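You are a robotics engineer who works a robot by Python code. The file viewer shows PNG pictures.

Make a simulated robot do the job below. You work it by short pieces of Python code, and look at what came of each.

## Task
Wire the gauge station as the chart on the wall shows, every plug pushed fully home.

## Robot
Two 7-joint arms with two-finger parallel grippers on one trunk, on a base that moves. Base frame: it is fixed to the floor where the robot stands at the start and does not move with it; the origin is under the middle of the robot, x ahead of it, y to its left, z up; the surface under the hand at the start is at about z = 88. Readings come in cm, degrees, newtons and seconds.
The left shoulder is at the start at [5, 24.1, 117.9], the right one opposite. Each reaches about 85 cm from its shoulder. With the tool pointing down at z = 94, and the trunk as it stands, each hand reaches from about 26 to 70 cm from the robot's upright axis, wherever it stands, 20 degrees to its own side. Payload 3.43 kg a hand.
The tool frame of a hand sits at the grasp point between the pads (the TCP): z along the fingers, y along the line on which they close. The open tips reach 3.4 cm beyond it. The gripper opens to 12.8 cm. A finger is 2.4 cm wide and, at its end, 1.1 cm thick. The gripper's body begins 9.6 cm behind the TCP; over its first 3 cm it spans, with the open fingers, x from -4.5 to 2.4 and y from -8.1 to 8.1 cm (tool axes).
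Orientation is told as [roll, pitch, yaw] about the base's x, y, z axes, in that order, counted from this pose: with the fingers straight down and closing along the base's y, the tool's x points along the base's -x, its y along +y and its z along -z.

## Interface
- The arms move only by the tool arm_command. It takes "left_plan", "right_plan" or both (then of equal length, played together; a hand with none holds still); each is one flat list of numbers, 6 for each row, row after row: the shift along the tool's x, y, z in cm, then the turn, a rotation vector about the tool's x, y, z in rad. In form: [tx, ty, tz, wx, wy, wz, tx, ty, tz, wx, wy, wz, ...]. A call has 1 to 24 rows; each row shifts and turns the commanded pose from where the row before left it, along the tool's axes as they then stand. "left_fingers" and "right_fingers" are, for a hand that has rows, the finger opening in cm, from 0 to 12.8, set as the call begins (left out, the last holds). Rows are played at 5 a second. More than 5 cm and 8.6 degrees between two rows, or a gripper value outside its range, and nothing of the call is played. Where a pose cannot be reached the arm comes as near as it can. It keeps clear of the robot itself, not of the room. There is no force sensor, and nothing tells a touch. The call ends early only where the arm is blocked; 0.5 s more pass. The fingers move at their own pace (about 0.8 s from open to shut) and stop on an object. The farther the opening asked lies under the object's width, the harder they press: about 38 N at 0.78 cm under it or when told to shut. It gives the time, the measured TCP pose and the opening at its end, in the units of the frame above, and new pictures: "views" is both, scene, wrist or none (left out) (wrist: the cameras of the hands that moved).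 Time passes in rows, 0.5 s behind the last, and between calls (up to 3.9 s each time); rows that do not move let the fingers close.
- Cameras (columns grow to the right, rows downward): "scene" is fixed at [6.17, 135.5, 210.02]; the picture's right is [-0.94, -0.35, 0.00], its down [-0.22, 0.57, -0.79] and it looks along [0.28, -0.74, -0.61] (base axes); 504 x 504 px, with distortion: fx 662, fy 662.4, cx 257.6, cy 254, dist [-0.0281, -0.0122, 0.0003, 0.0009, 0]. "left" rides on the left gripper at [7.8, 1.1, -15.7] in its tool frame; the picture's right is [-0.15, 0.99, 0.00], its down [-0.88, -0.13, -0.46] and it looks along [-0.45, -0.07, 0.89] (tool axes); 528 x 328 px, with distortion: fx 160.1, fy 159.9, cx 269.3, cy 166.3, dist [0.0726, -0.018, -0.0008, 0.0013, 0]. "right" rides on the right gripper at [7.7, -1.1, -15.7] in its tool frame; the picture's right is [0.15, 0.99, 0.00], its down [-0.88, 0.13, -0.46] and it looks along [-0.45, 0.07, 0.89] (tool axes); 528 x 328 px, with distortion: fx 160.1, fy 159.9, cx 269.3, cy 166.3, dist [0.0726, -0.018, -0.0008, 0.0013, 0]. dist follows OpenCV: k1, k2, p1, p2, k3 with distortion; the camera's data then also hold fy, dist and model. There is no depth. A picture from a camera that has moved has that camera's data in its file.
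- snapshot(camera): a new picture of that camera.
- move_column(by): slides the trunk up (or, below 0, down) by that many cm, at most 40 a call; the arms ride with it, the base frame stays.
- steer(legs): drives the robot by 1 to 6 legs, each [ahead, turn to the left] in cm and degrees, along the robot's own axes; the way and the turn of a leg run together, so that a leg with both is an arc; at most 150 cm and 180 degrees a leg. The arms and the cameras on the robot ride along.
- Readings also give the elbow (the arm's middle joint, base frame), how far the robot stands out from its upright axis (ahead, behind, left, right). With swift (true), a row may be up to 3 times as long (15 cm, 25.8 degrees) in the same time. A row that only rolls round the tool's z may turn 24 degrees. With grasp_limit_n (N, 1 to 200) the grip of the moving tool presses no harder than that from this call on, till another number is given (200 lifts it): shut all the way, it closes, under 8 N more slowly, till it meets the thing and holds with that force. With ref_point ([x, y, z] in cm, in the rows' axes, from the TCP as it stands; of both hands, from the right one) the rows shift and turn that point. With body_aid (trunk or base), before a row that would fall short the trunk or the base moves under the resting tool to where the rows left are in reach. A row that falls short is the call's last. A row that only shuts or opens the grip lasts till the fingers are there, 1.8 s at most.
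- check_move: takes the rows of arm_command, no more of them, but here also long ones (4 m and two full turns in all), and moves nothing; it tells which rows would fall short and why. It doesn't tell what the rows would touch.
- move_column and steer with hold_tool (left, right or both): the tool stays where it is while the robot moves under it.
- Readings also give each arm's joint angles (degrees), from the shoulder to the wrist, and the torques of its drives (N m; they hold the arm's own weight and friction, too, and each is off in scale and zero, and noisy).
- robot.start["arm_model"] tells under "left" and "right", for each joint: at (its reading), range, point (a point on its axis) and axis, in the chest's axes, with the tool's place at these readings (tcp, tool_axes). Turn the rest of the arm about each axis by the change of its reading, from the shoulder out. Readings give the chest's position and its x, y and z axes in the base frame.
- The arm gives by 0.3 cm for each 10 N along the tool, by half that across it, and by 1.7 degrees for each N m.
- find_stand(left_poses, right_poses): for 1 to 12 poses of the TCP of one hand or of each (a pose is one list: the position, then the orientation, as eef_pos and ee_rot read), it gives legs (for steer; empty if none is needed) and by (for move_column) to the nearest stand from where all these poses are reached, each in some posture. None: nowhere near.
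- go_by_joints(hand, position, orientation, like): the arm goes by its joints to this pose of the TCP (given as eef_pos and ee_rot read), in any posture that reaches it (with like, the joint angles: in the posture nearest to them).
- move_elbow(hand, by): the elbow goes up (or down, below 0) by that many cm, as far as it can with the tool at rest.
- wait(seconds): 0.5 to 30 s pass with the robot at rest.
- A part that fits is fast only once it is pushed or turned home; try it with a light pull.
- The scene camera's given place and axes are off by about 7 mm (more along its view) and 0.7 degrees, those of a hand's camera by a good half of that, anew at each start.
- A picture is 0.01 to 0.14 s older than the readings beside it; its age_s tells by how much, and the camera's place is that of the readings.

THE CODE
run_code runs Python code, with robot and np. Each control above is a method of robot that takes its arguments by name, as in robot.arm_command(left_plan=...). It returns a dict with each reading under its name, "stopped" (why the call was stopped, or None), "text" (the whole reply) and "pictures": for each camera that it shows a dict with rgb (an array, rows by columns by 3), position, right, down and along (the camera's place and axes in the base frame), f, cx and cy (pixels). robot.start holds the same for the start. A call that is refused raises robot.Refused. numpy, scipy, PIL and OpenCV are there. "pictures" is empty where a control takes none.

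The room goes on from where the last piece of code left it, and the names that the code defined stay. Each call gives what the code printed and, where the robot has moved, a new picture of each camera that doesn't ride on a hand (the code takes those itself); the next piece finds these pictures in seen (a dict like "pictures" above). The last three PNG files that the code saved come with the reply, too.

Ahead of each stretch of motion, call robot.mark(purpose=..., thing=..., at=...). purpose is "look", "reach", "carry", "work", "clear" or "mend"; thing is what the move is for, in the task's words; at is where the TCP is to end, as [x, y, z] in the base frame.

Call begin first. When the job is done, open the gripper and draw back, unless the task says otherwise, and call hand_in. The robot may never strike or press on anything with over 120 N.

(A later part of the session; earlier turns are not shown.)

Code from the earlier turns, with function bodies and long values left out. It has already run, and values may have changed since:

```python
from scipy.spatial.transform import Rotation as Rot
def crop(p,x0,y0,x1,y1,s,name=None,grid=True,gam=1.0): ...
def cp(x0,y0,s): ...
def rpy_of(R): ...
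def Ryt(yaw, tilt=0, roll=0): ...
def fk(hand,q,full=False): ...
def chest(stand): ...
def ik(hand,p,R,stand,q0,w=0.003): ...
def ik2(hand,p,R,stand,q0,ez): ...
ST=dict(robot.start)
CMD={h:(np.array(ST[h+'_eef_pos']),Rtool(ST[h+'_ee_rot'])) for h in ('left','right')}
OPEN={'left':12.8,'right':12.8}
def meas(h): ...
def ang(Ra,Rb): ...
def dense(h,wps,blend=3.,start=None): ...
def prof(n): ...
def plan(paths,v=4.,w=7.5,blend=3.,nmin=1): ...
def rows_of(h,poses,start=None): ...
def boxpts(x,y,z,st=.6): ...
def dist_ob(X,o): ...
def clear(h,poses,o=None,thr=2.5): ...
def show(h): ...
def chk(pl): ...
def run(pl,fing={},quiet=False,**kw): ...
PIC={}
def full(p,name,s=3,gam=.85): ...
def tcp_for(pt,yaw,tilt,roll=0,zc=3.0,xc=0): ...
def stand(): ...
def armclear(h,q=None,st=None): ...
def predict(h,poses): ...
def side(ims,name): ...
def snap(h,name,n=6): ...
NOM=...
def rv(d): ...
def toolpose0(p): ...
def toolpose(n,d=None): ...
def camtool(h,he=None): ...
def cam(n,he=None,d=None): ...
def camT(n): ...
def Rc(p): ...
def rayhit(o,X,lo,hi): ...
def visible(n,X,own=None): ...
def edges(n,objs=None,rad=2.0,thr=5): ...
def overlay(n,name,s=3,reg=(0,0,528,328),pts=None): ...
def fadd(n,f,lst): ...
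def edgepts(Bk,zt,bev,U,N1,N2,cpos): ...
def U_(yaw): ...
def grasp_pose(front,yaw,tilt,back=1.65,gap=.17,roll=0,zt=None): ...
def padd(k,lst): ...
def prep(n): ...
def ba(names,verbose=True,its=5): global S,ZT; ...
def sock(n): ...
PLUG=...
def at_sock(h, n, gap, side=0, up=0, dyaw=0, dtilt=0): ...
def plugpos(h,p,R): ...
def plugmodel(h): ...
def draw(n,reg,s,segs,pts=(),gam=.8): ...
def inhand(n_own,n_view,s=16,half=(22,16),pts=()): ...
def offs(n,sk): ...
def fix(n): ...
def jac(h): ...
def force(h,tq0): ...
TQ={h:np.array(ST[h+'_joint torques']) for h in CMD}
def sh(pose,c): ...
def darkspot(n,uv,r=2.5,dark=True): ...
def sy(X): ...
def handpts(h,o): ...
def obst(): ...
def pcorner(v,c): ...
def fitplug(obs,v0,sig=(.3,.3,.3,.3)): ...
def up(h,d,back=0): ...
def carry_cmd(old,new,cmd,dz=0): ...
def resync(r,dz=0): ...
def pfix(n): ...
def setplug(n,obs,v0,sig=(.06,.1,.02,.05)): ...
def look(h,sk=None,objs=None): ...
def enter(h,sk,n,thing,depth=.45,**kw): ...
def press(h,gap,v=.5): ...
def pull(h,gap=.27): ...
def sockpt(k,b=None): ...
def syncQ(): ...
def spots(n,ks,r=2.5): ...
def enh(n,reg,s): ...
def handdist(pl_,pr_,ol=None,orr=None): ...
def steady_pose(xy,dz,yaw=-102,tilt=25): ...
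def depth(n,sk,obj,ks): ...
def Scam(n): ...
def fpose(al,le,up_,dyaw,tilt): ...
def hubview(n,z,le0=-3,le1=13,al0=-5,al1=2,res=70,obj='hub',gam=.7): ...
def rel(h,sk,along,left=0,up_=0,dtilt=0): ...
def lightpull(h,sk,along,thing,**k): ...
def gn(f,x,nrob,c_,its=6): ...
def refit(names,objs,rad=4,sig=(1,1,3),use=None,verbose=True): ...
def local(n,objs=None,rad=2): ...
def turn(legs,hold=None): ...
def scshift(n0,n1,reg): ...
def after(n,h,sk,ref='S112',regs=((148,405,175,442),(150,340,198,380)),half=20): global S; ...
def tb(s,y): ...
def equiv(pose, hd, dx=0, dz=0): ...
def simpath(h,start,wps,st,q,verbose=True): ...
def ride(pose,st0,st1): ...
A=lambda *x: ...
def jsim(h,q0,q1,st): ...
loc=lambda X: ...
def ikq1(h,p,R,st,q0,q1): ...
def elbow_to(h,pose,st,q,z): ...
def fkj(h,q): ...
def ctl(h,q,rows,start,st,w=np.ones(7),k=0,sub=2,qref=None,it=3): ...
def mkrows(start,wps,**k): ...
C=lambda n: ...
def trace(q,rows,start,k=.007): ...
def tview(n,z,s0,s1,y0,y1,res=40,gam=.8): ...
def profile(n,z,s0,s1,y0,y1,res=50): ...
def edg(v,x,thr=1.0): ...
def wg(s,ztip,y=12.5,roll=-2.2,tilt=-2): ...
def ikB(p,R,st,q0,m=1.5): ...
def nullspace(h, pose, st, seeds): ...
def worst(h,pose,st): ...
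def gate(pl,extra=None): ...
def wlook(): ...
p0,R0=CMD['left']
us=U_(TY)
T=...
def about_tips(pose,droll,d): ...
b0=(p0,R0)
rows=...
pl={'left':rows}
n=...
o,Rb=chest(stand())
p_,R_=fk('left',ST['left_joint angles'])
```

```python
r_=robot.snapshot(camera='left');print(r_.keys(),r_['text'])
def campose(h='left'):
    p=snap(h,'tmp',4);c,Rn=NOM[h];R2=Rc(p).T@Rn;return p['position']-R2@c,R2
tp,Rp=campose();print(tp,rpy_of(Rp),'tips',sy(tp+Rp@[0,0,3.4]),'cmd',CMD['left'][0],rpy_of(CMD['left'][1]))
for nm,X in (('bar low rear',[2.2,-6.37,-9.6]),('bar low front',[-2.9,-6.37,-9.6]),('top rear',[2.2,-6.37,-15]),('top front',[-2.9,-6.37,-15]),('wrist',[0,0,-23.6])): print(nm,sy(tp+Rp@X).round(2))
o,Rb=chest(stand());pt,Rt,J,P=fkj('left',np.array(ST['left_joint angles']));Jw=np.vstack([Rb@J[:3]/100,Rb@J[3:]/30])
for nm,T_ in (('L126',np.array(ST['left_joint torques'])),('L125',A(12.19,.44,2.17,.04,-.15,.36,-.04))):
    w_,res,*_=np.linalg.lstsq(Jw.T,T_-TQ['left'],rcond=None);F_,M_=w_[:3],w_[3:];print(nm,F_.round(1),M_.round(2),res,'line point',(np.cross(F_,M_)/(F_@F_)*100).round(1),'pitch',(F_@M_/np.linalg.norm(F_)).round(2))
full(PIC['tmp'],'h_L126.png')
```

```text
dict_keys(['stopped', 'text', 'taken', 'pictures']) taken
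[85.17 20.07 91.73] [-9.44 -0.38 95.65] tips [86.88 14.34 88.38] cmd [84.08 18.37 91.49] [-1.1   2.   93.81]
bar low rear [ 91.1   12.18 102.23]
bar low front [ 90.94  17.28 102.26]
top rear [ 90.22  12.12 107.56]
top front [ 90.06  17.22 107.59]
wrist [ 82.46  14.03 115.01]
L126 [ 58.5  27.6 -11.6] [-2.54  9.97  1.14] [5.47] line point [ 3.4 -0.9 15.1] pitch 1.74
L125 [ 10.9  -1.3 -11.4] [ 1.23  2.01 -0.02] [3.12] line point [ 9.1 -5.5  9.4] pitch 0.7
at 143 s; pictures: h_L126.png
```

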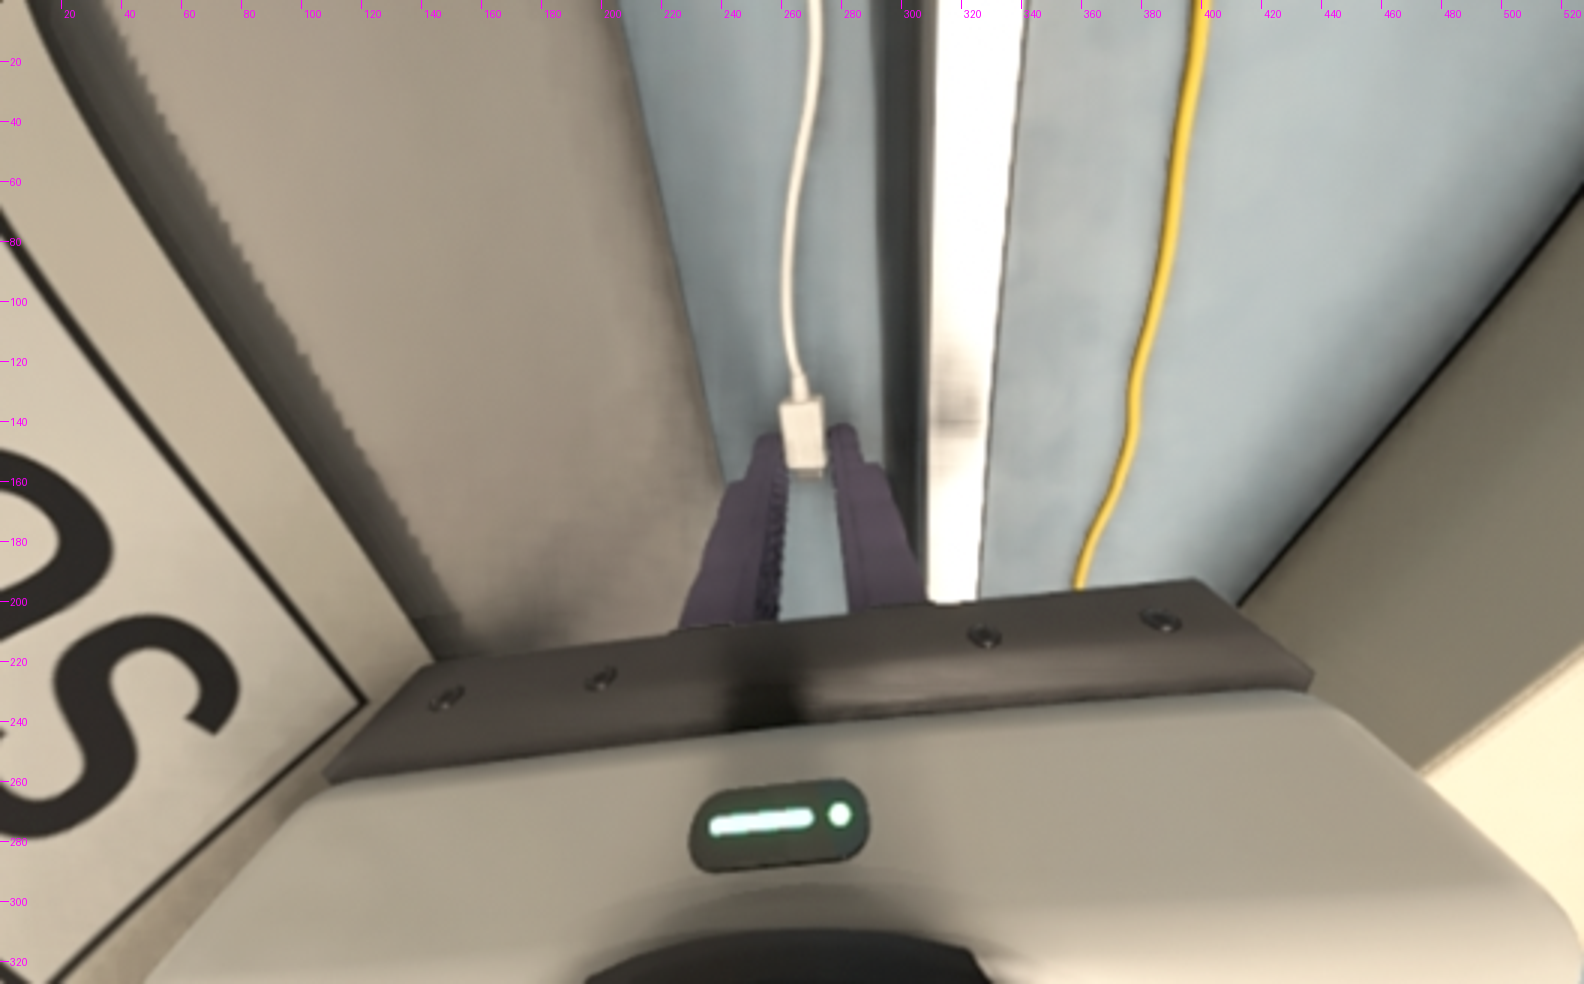

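```python
snap('scene','S126b',12)
for nm,reg in (('head',(420,40,500,130)),('chest',(400,160,500,300)),('hip',(400,330,500,400)),('knee',(365,440,420,500)),('hub',(185,300,260,370)),('dep',(315,285,372,372)),('rd',(262,330,332,428))):
    print(nm,scshift('S125','S126b',reg),scshift('S120','S125',reg) if nm in('head','hip','knee') else '')
print(robot.check_move(left_plan=[0,0,0,0,0,0])['text'])
print(robot.check_move(left_plan=[0,0,-1,0,0,0]))
```

```text
head (array([ 2.6 , -0.13]), 0.988) (array([1.12, 0.37]), 0.994)
chest (array([1.81, 0.01]), 0.996) 
hip (array([ 0.12, -0.18]), 0.991) (array([0.03, 0.32]), 0.988)
knee (array([ 0.02, -0.19]), 0.993) (array([-0.22, -0.11]), 0.987)
hub (array([-0.02, -0.01]), 0.999) 
dep (array([ 0.  , -0.01]), 1.0) 
rd (array([0.  , 0.02]), 0.999) 
every row is in reach
{'stopped': None, 'text': 'every row is in reach', 'every row is in reach': '', 'pictures': {}}
at 143 s; pictures: scene
```

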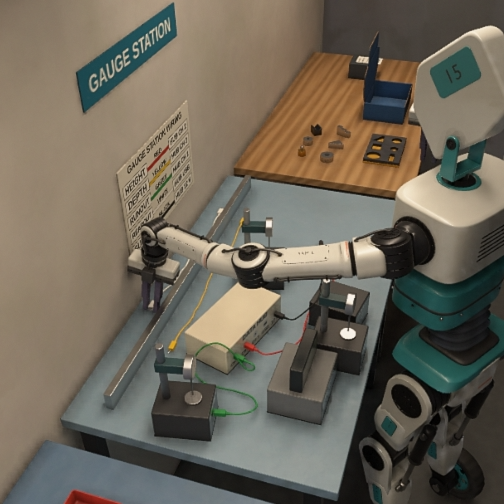

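```python
cfix=A(.25,.11,-.1)
T1=wg(85.8,88.65,y=12.7,roll=-9.8)
pl=plan({'left':[T1]},v=1.5,w=4.0,nmin=3)
print([ (sy(p+R@[2.2,-6.37,-9.6])[0].round(2)) for p,R in [CMD['left']]+pl['left']])
if gate(pl):
    robot.mark(purpose='mend',thing='white lead: take the gripper off the chart board',at=list(map(float,T1[0])))
    run(pl);print(ST['left_joint torques'],TQ['left'],ST['chest position']);n=wlook()
    crop(PIC[n],236,120,306,180,16,'b_'+n+'.png',gam=.8);full(PIC[n],'a_'+n+'.png')
```

```text
[np.float64(91.31), np.float64(90.99), np.float64(90.45), np.float64(90.11)]
3 rows: every row is in reach
left {('finger', 'rail'): (0.4, 0), ('finger', 'table'): (0.09, 0), ('body', 'wall'): (0.27, 0)}
left [85.17 19.57 91.79] [-14.2   0.1  94.5] err [ 0.75  0.95 -0.11] [ 2.17 -4.25  1.07] open 1.96 q [71.0, 53.7, -69.4, 50.4, 71.3, -74.6, 120.1] elb [51.76, 29.85, 116.57] chest z 122.47
[13.52, -0.53, 6.22, 1.23, 0.34, 1.63, 0.02] [17.16  1.67  5.77  1.   -0.21  0.02 -0.02] [6.78, -0.32, 122.47]
L127 DP [ 0.01 -0.   -0.    0.   -0.    0.01] {'hub': (9, 0.36)}
tips [87.05 13.85 88.54] [-14.12   0.03  94.54] [-0.68 -0.97  0.06]
plug 11.9 [(86.28, -9.7), (83.62, -4.1), (83.5, -4.5)]
plug 13.6 [(86.22, -6.9), (86.08, -6.6), (85.98, -5.6), (84.68, 4.3), (83.56, -5.0), (83.48, -5.5)]
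len []
rail [(83.08, -9.0), (82.3, 7.9), (82.1, 14.1), (80.44, -27.7), (80.3, 13.3)]
at 144 s; pictures: scene, b_L127.png, a_L127.png
```

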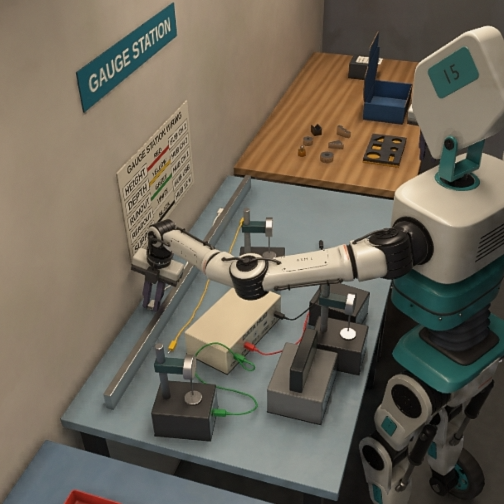

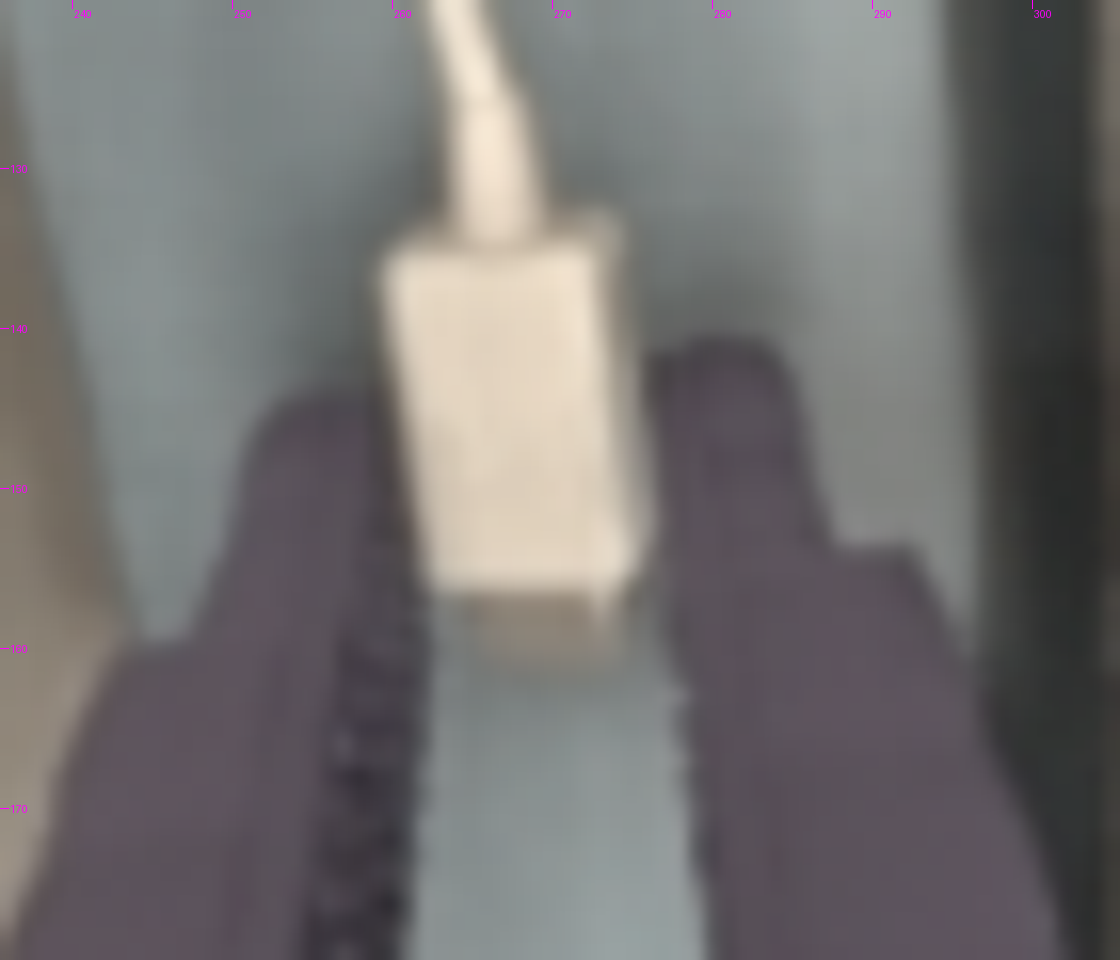

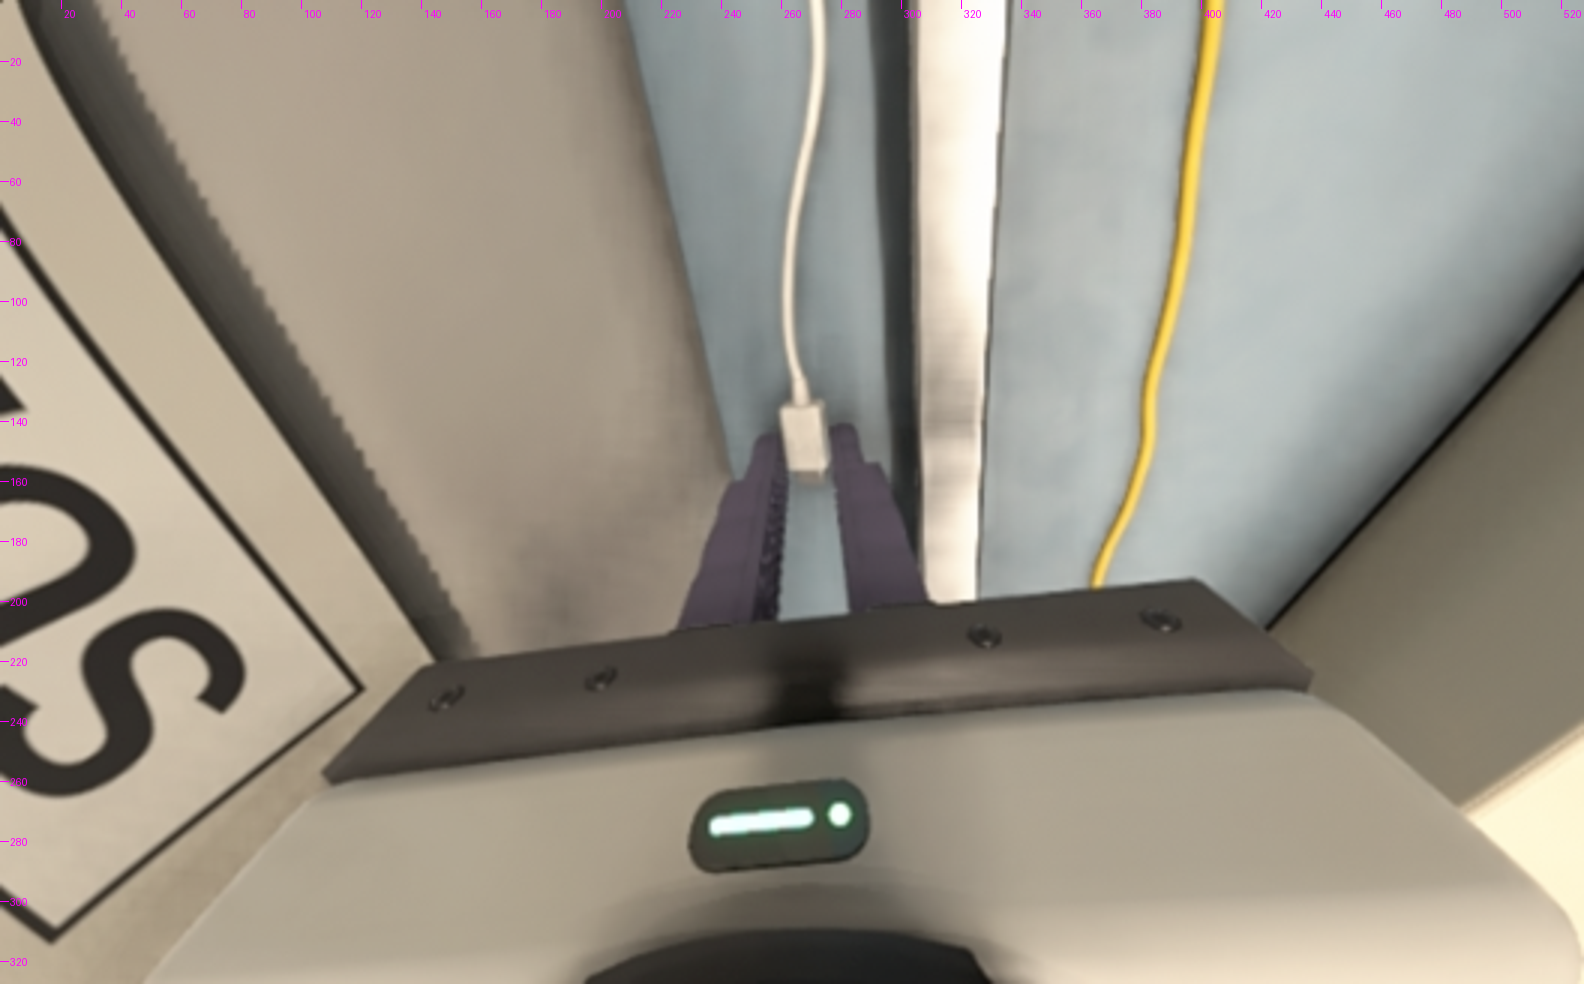

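```python
def wrench(h,tq0):
    o,Rb=chest(stand());pt,Rt,J,P=fkj(h,np.array(ST[h+'_joint angles']));Jw=np.vstack([Rb@J[:3]/100,Rb@J[3:]/30])
    w_=np.linalg.lstsq(Jw.T,np.array(ST[h+'_joint torques'])-tq0,rcond=None)[0];F_,M_=w_[:3],w_[3:];print('F',F_.round(1),'M',M_.round(2),'line point',(np.cross(F_,M_)/(F_@F_)*100).round(1));return w_
wrench('left',TQ['left']);print(force('left',TQ['left']))
snap('scene','S127',12);print(scshift('S120','S127',(420,40,500,130)),scshift('S120','S126b',(420,40,500,130)))
tp,Rp=campose();print(tp,rpy_of(Rp))
side([crop(PIC['S126b'],120,250,190,325,10,gam=.7),crop(PIC['S127'],120,250,190,325,10,gam=.7)],'f_L127.png')
```

```text
F [  1.2  -0.9 -10.8] M [-1.54 -1.55 -0.27] line point [-13.8  14.3  -2.7]
[ 7.09 -2.86 -9.57]
(array([1.59, 0.44]), 0.992) (array([3.69, 0.27]), 0.99)
[84.98 19.64 91.89] [-14.03  -0.03  94.55]
at 144 s; pictures: f_L127.png
```

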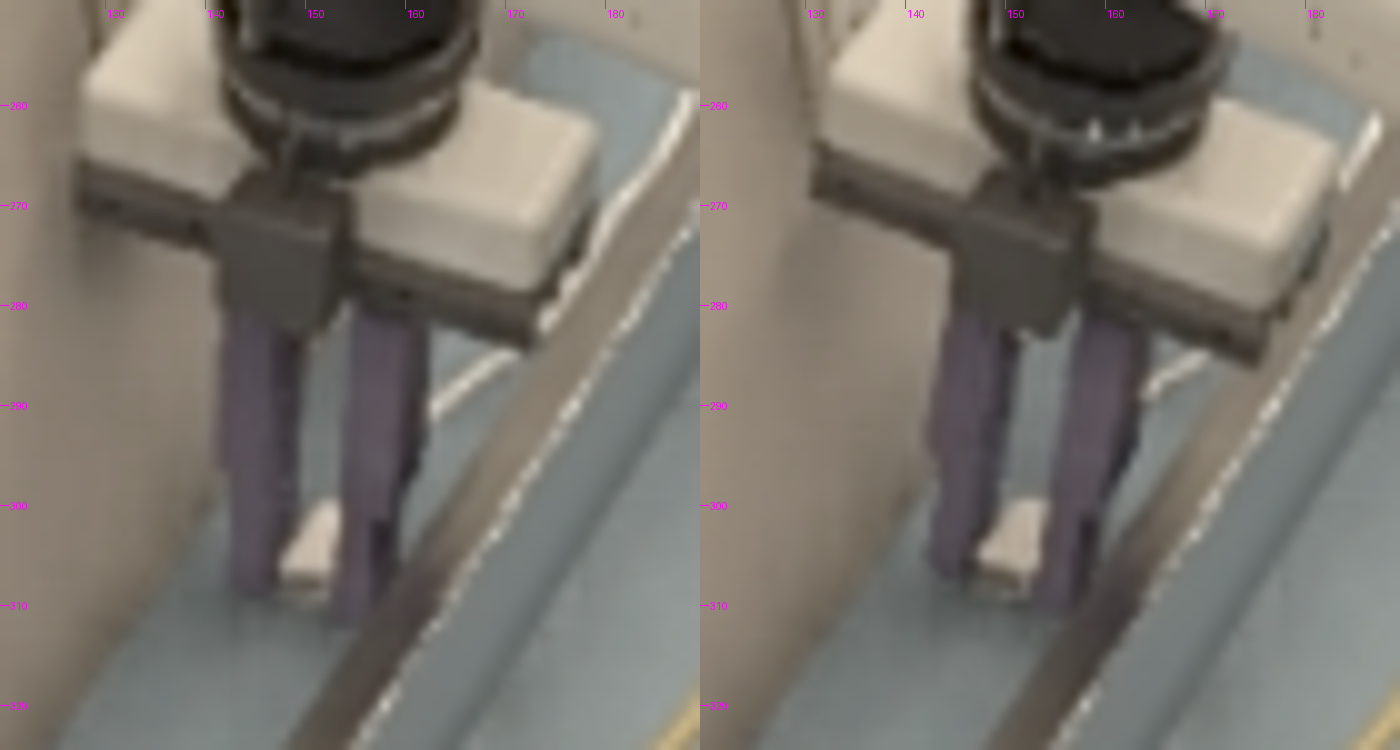

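```python
p1,R1=CMD['left']
pl={'left':[(p1,R1),(p1+[0,0,.1],R1),(p1+[0,0,.25],R1),(p1+[0,0,.45],R1),(p1+[0,0,.6],R1)]}
if gate(pl):
    robot.mark(purpose='mend',thing='white lead: bring its plug back to the middle of the gap',at=list(map(float,p1+[0,0,.6])))
    run(pl,{'left':1.45});wrench('left',TQ['left']);n=wlook()
    crop(PIC[n],236,120,306,180,16,'b_'+n+'.png',gam=.8)
    snap('scene','S'+n,12);crop(PIC['S'+n],120,250,190,325,10,'f_'+n+'.png',gam=.7)
```

```text
5 rows: every row is in reach
left {('finger', 'rail'): (0.5, 0), ('finger', 'table'): (0.21, 0), ('body', 'wall'): (1.13, 0)}
left [85.47 19.23 91.85] [-14.4   0.9  94.7] err [ 1.05  0.61 -0.65] [ 1.4 -4.5  1.3] open 1.69 q [71.0, 53.6, -69.0, 50.6, 71.4, -74.4, 120.6] elb [51.7, 29.66, 116.66] chest z 122.43
F [-9.   4.   0.9] M [-1.23 -2.06 -0.3 ] line point [ 0.7 -4.  24. ]
L128 DP [-0.02  0.    0.    0.    0.    0.01] {'hub': (9, 0.31)}
tips [87.31 13.44 88.57] [-14.35   0.89  94.76] [-0.95 -0.64  0.63]
plug 11.9 [(86.48, -11.2), (83.66, -4.5), (83.56, -5.8)]
plug 13.6 [(86.5, -8.7), (86.4, -7.5), (83.6, -4.5), (83.52, -5.0)]
len [(13.78, 2.4)]
rail [(83.12, -8.8), (82.3, 8.4), (82.08, 13.6), (80.42, -23.6), (80.3, 11.3)]
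at 145 s; pictures: scene, b_L128.png, f_L128.png
```

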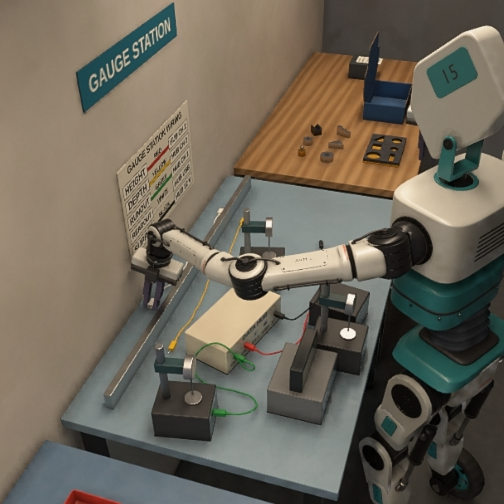

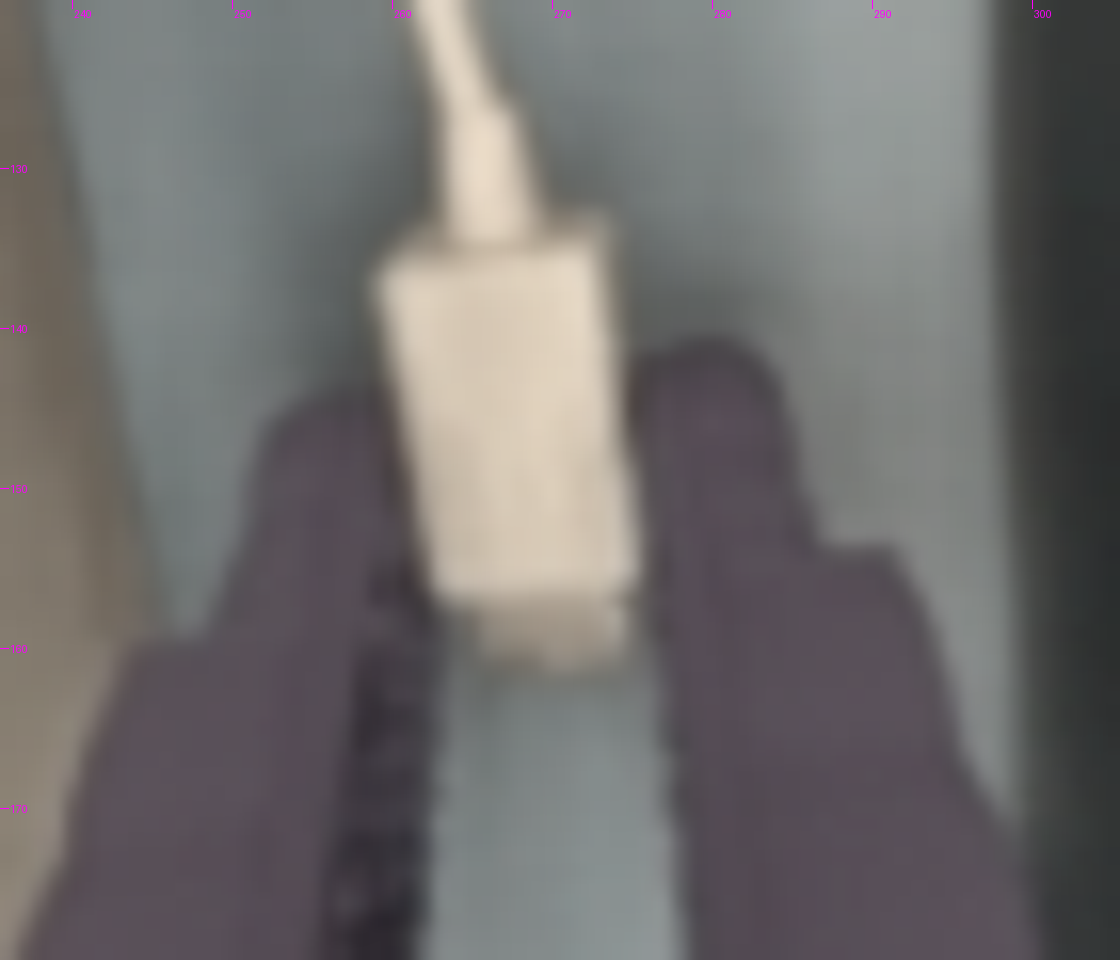

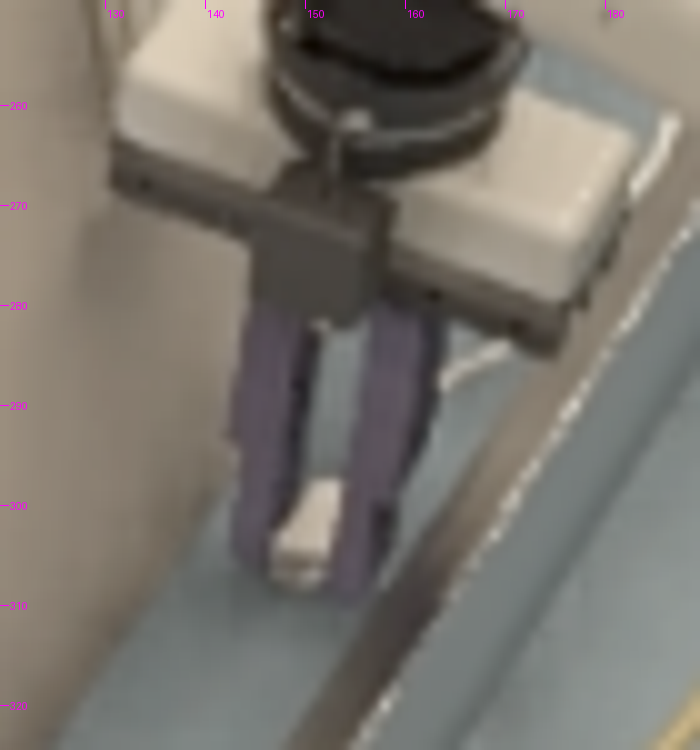

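```python
CMD['left']=meas('left');cfix=CMD['left'][0]-toolpose(n)[0];print(cfix)
def wg(s,ztip,y=12.5,roll=-2.2,tilt=-2,yaw=94.3): return sh(tcp_for(tb(s,y)+[0,0,ztip],yaw,tilt,roll,zc=3.4),cfix)
pl=plan({'left':[wg(86.8,88.9,y=13.5,roll=-13.2,tilt=-1),wg(86.1,88.85,y=13.55,roll=-10.6,tilt=-1),wg(85.85,88.6,y=13.55,roll=-9.8,tilt=-1)]},v=.8,w=2.5,blend=.3,nmin=4)
print([ (sy(p+R@[2.2,-6.37,-9.6])[0].round(2)) for p,R in [CMD['left']]+pl['left']])
TQ['left']=np.array(ST['left_joint torques'])
if gate(pl):
    robot.mark(purpose='mend',thing='white lead: bring its plug back to the middle of the gap',at=list(map(float,pl['left'][-1][0])))
    run(pl);wrench('left',TQ['left']);n=wlook()
    crop(PIC[n],236,120,306,180,16,'b_'+n+'.png',gam=.8)
```

```text
[ 0.1  -0.03 -0.01]
[np.float64(90.38), np.float64(90.25), np.float64(90.12), np.float64(90.07), np.float64(90.02)]
4 rows: every row is in reach
left {('finger', 'rail'): (0.63, 3), ('finger', 'wall'): (2.38, 0), ('finger', 'table'): (0.31, 3), ('body', 'wall'): (1.02, 0)}
left [84.17 19.39 91.89] [-9.7  0.9 94.2] err [-0.09  0.12 -0.05] [0.08 0.11 0.07] open 1.69 q [71.9, 52.5, -68.4, 47.7, 73.6, -78.8, 117.5] elb [51.99, 28.94, 116.93] chest z 122.43
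F [ 3.7  0.3 -1.7] M [-0.18  0.86 -0.05] line point [ 8.6  3.  19.6]
L129 DP [-0.04  0.01  0.02  0.    0.01  0.01] {'hub': (7, 1.04)}
tips [85.74 13.66 88.7 ] [-9.72  0.9  94.21] [ 0.21 -0.13 -0.11]
plug 11.9 [(86.68, 11.2), (85.02, -9.3), (84.92, -9.4)]
plug 13.6 [(86.68, 11.1), (85.0, -12.3)]
len [(11.56, -2.3), (11.46, -2.2)]
rail [(83.02, -8.2), (82.2, 6.8), (82.0, 14.1), (80.32, -23.5), (80.18, 9.8)]
at 146 s; pictures: scene, b_L129.png
```

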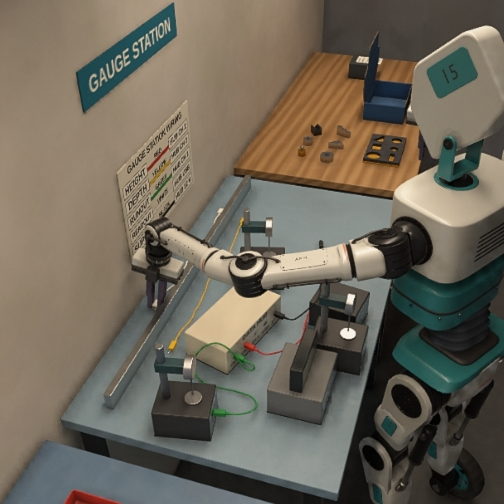

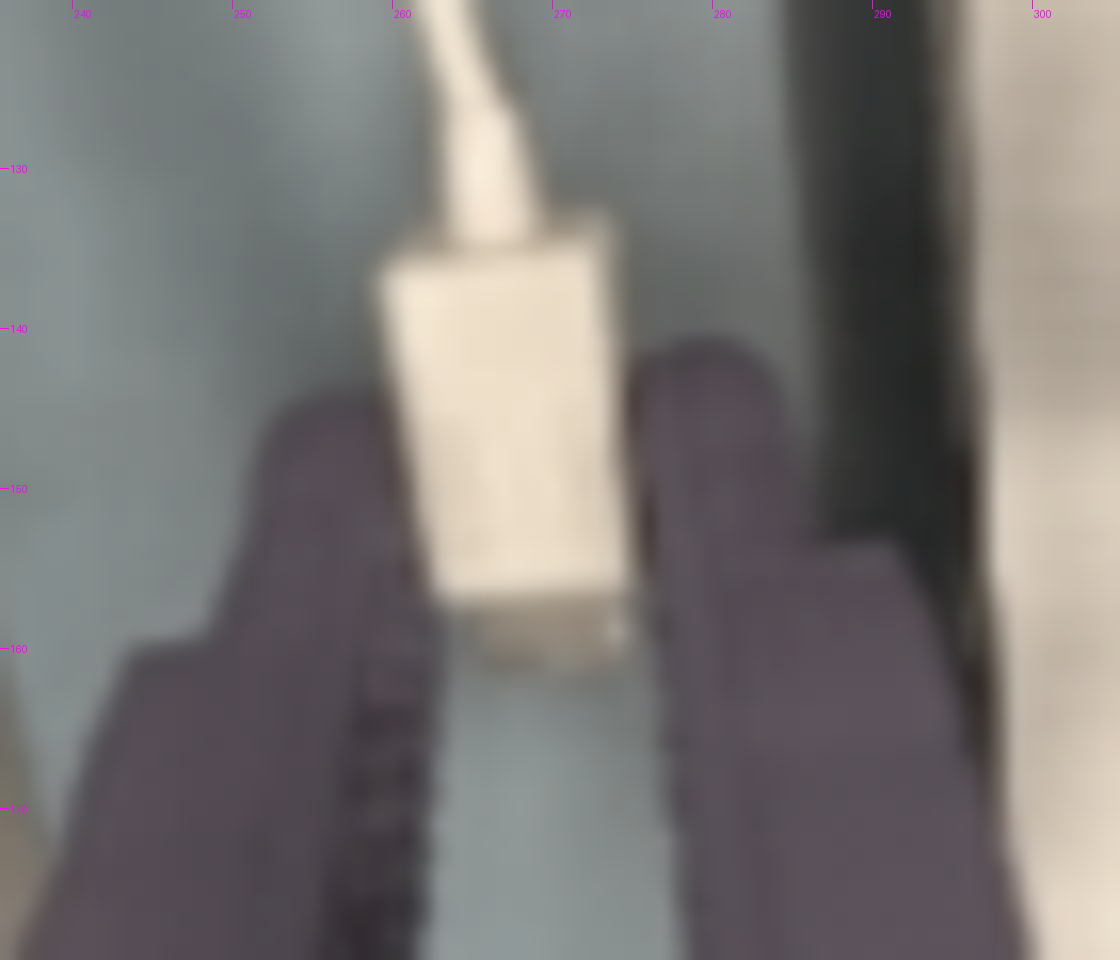

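```python
b0=CMD['left'];uy=U_(94.2)
rows=[about_tips(b0,0,A(0,0,-.1)),about_tips(b0,0,A(0,0,-.12)),about_tips(b0,.1,-.3*uy+[0,0,-.14]),about_tips(b0,.3,-.85*uy+[0,0,-.18]),about_tips(b0,.6,-1.3*uy+.03*us+[0,0,-.25])]
pl={'left':rows};OPEN['left']=2.15
if gate(pl):
    robot.mark(purpose='mend',thing='white lead: grip its plug further back',at=list(map(float,rows[-1][0])))
    run(pl,{'left':2.15});wrench('left',TQ['left']);n=wlook()
    crop(PIC[n],236,120,306,180,16,'b_'+n+'.png',gam=.8)
```

```text
5 rows: every row is in reach
left {('finger', 'rail'): (0.24, 1), ('finger', 'table'): (0.02, 4), ('body', 'wall'): (1.07, 4)}
left [84.35 18.2  91.84] [-9.1  1.1 94.2] err [-0.07  0.22  0.15] [-0.12  0.09  0.06] open 2.1 q [72.3, 50.2, -68.3, 45.6, 73.2, -79.1, 117.5] elb [52.1, 27.96, 116.91] chest z 122.43
F [ 2.6 -1.7  0.8] M [0.88 0.64 0.11] line point [-7.   4.3 31.2]
L130 DP [ 0.04 -0.01 -0.02 -0.   -0.01 -0.01] {'hub': (12, 0.39)}
tips [85.95 12.37 88.42] [-9.18  1.03 94.22] [ 0.05 -0.15 -0.08]
plug 11.9 [(86.78, 11.8), (85.1, -13.4), (85.0, -8.3), (83.48, -4.1)]
plug 13.6 [(86.76, 8.5), (85.16, -10.3), (85.06, -9.3), (84.9, -4.7)]
len [(14.24, 2.0), (11.48, -2.4)]
rail [(83.22, -6.4), (82.34, 5.9), (82.16, 14.5), (80.52, -26.1), (80.36, 12.8)]
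at 148 s; pictures: scene, b_L130.png
```

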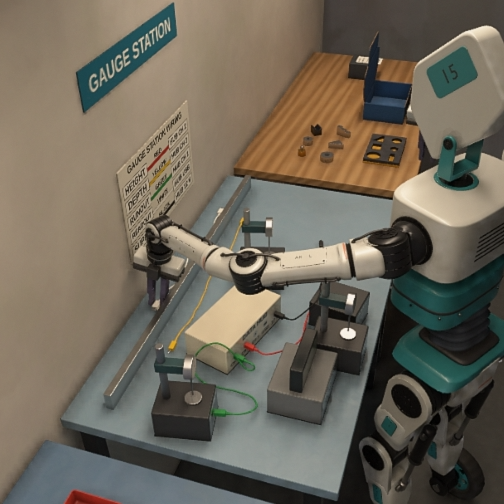

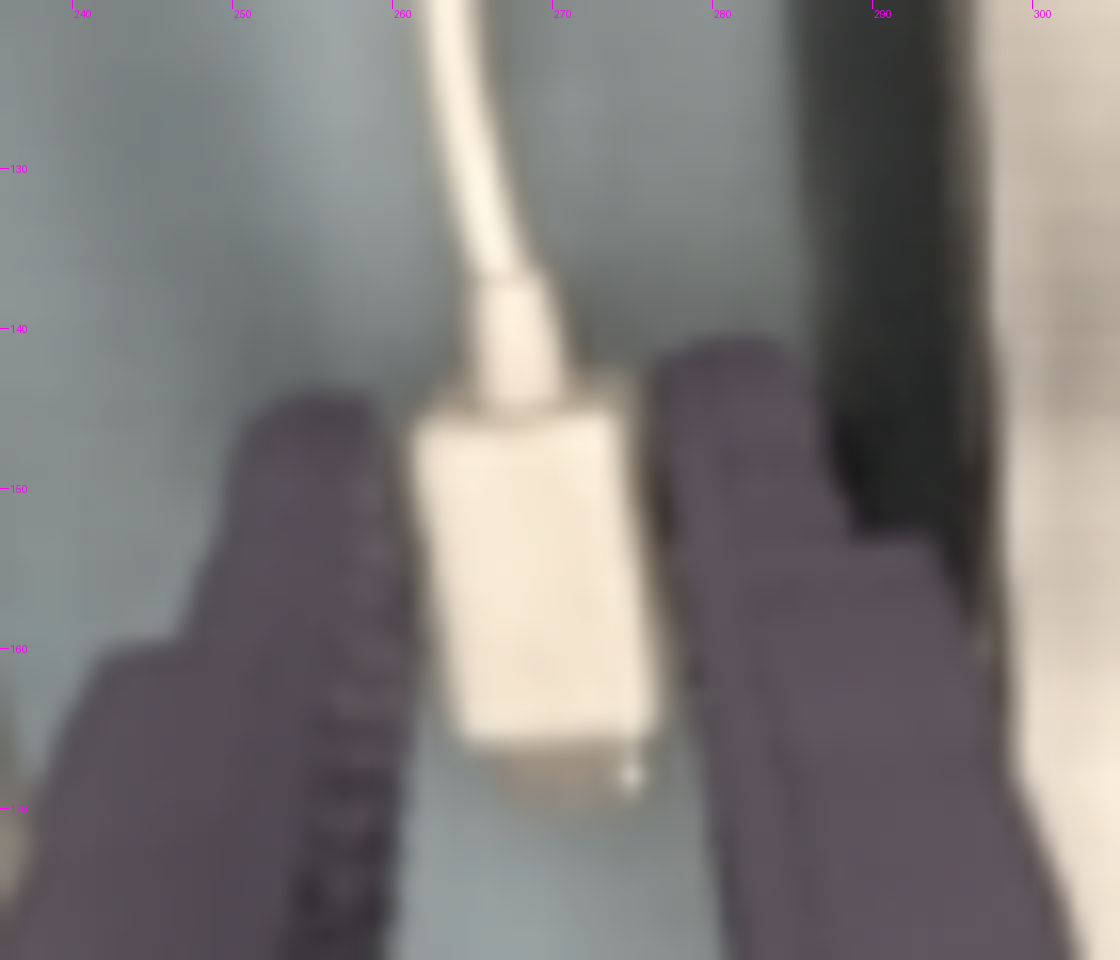

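```python
nW=n;c=cp(236,120,16)
vW=fitplug([(n,k,c(*uv)) for k,uv in (('BRT',(410,428)),('BLT',(618,410)),('FRT',(462,748)),('FLT',(652,732)),('BLb',(632,372)),('tip',(575,815)))],[*tb(85.95,14.24)[:2],94,2.75,1.7,.8,1.1],(.1,.1,.08,.2))
e=(CMD['left'][0]+[0,0,-.08],CMD['left'][1])
robot.mark(purpose='reach',thing='white lead, plug for HUB USB',at=list(map(float,e[0])))
run({'left':[e]*3},{'left':0});wrench('left',TQ['left']);n=wlook()
side([crop(PIC[nW],250,128,290,178,16,gam=1.2),crop(PIC[n],250,128,290,178,16,gam=1.2)],'b_'+n+'.png')
```

```text
plug [84.81 20.02 93.65  2.8   1.65  0.83  0.96] res 0.33
left [84.32 18.19 91.89] [-9.2  1.1 94.2] err [-0.1   0.21  0.28] [-0.12 -0.01  0.06] open 1.61 q [72.3, 50.3, -68.3, 45.5, 73.3, -79.1, 117.5] elb [52.1, 27.96, 116.91] chest z 122.43
F [ 3.5 -1.3 -2.8] M [0.68 0.71 0.07] line point [  8.8 -10.1  15.7]
L131 DP [ 0.06 -0.01 -0.01  0.   -0.01  0.03] {'hub': (11, 0.31)}
tips [85.87 12.33 88.48] [-9.2   1.1  94.22] [ 0.12 -0.12 -0.22]
plug 11.9 [(86.74, 11.3), (85.12, -10.0), (85.06, -10.3)]
plug 13.6 [(86.72, 11.5), (85.08, -11.2)]
len [(11.56, -2.0), (11.48, -2.0)]
rail [(83.18, -7.3), (82.32, 5.8), (82.14, 13.9), (80.46, -22.6), (80.32, 9.6)]
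at 149 s; pictures: scene, b_L131.png
```

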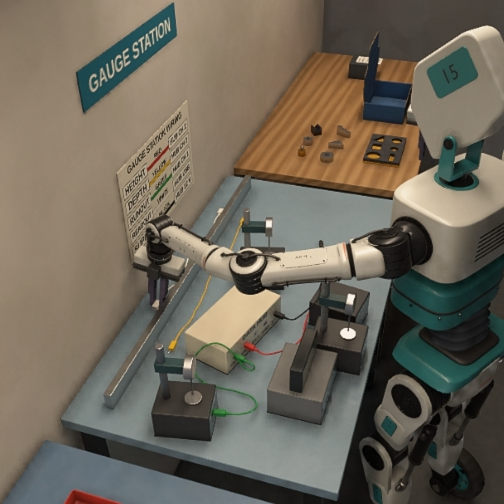

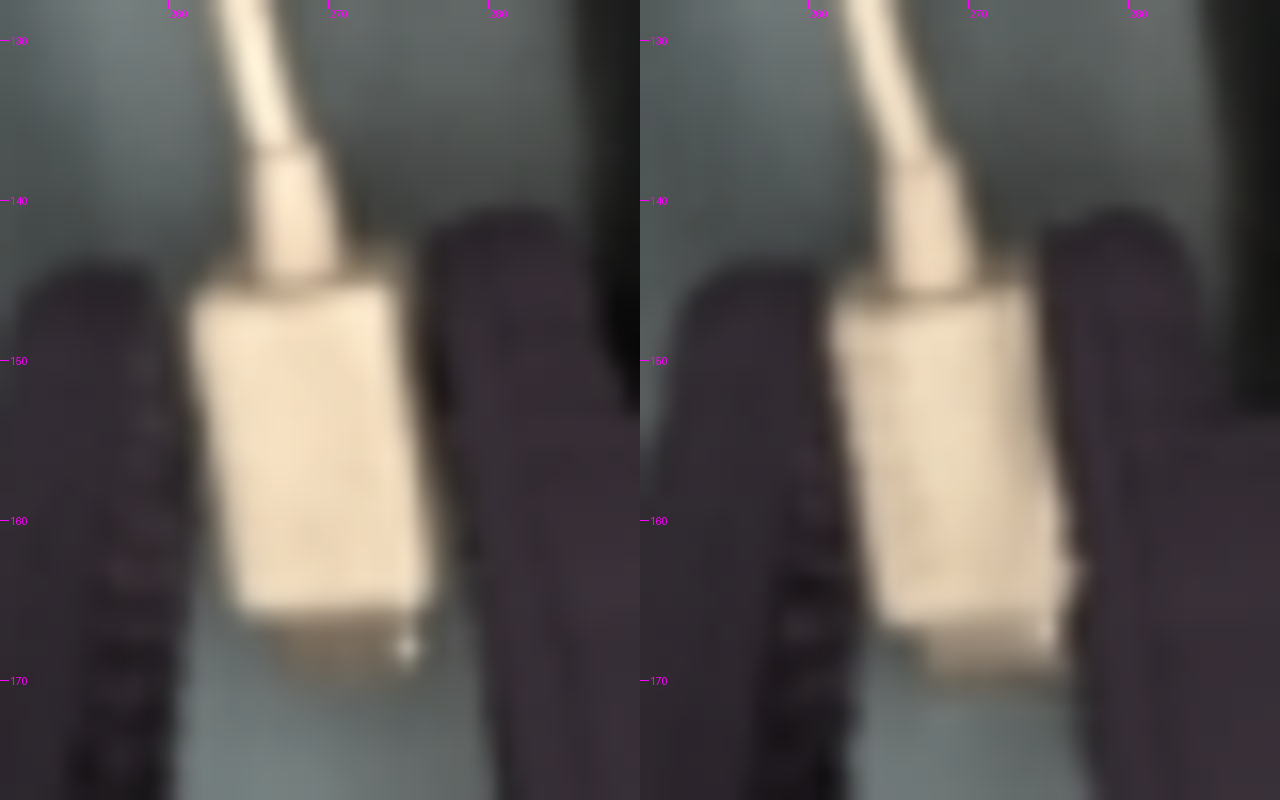

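```python
PLUG['left']=dict(F=A(-1.87,0,3.33),tilt=-1.1,roll=0,pin=1.1,dims=(2.8,1.7,.83))
p0,R0=CMD['left'];st=stand()
L4=(A(78.5,18.3,152.5),Ryt(5,76))
lift=[(p0-R0[:,2]*9,R0),(A(82,18,113),Ryt(88,15,-13)),(A(80.5,18,132),Ryt(50,50,-10)),L4]
pl=plan({'left':lift},v=4.2,w=7.5,blend=3);gate(pl)
T=ctl('left',ST['left_joint angles'],pl['left'],CMD['left'],st,k=.007);print([t[0].round() for t in T[::4]],T[-1])
for hd in (-29.3,-20,-13,-5):
    st2=[st[0],st[1],hd,st[3]];s0=ride(L4,st,st2)
    for yw,tl in ((0,78),(15,78),(30,78)):
        Rd=Ryt(yw,tl);D1=(A(31,52,152.5)-3.0*U_(yw),Rd);D2=(D1[0]-[0,0,11],Rd)
        U0=at_sock('left','USB',1.7)
        seq=[(A(48,42,152.5),Ryt((yw+5+hd+29)/2,77)),D1,D2,(A(42,43,127),Ryt(yw*.5-5,48)),(A(50,27,110),Ryt(-10,12)),(U0[0]+[.6,0,7],U0[1]),U0]
        rows=pl['left'][2::5]+[L4]+[equiv(x,hd) for x in seq]
        t=robot.check_move(left_plan=rows_of('left',rows))['text'];print(hd,yw,tl,s0[0].round(),len(rows),t[:130])
```

```text
20 rows: every row is in reach
left {('finger', 'rail'): (1.53, 0), ('finger', 'table'): (1.72, 0), ('body', 'wall'): (1.33, 0)}
[array([ 73.,  51., -68.,  48.,  73., -81., 118.]), array([  89.,   52.,  -67.,   58.,   63., -103.,  121.]), array([ 102.,   47.,  -73.,   65.,   48., -115.,  103.]), array([ 115.,   48.,  -79.,   76.,   39., -115.,   80.]), array([ 122.,   55.,  -73.,   85.,   38., -102.,   54.])] (array([125.67,  56.14, -67.58,  83.08,  41.25, -93.1 ,  36.59]), array([ 48.33,  32.56, 134.02]))
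-29.3 0 78 [ 78.  18. 152.] 12 left hand would fall short: row 7, 8, 9, 11, 12 (row 7: joint 1, 6 at its end (1 is at the shoulder); short by 11.9 cm and 1.0 deg
-29.3 15 78 [ 78.  18. 152.] 12 left hand would fall short: row 7, 8, 11, 12 (row 7: joint 1, 6 at its end (1 is at the shoulder); short by 4.8 cm and 1.0 degrees
-29.3 30 78 [ 78.  18. 152.] 12 left hand would fall short: row 11, 12 (row 11: the arm would meet the robot's body; short by 6.4 cm and 7.0 degrees; another post
-20 0 78 [ 75.  30. 152.] 12 left hand would fall short: row 7, 8, 9, 10, 11, 12 (row 7: joint 1, 6 at its end (1 is at the shoulder); short by 7.1 cm and 2.0 
-20 15 78 [ 75.  30. 152.] 12 left hand would fall short: row 10, 11, 12 (row 10: the arm would meet the robot's body; short by 6.2 cm and 10.0 degrees; another
-20 30 78 [ 75.  30. 152.] 12 left hand would fall short: row 10, 11, 12 (row 10: the arm would meet the robot's body; short by 3.6 cm and 6.0 degrees; another 
-13 0 78 [ 70.  38. 152.] 12 left hand would fall short: row 7, 8, 10, 11, 12 (row 7: joint 1, 6 at its end (1 is at the shoulder); short by 4.2 cm and 2.0 deg
-13 15 78 [ 70.  38. 152.] 12 left hand would fall short: row 10, 11, 12 (row 10: the arm would meet the robot's body; short by 14.3 cm and 22.0 degrees; anothe
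-13 30 78 [ 70.  38. 152.] 12 left hand would fall short: row 10, 11, 12 (row 10: the arm would meet the robot's body; short by 12.0 cm and 20.0 degrees; anothe
-5 0 78 [ 64.  46. 152.] 12 left hand would fall short: row 7, 8, 10, 11, 12 (row 7: joint 1, 6 at its end (1 is at the shoulder); short by 1.3 cm and 1.0 deg
-5 15 78 [ 64.  46. 152.] 12 left hand would fall short: row 10, 11, 12 (row 10: the arm would meet the robot's body; short by 21.0 cm and 32.0 degrees; anothe
-5 30 78 [ 64.  46. 152.] 12 left hand would fall short: row 10, 11, 12 (row 10: the arm would meet the robot's body; short by 20.8 cm and 35.0 degrees; anothe
at 149 s; pictures: scene
```

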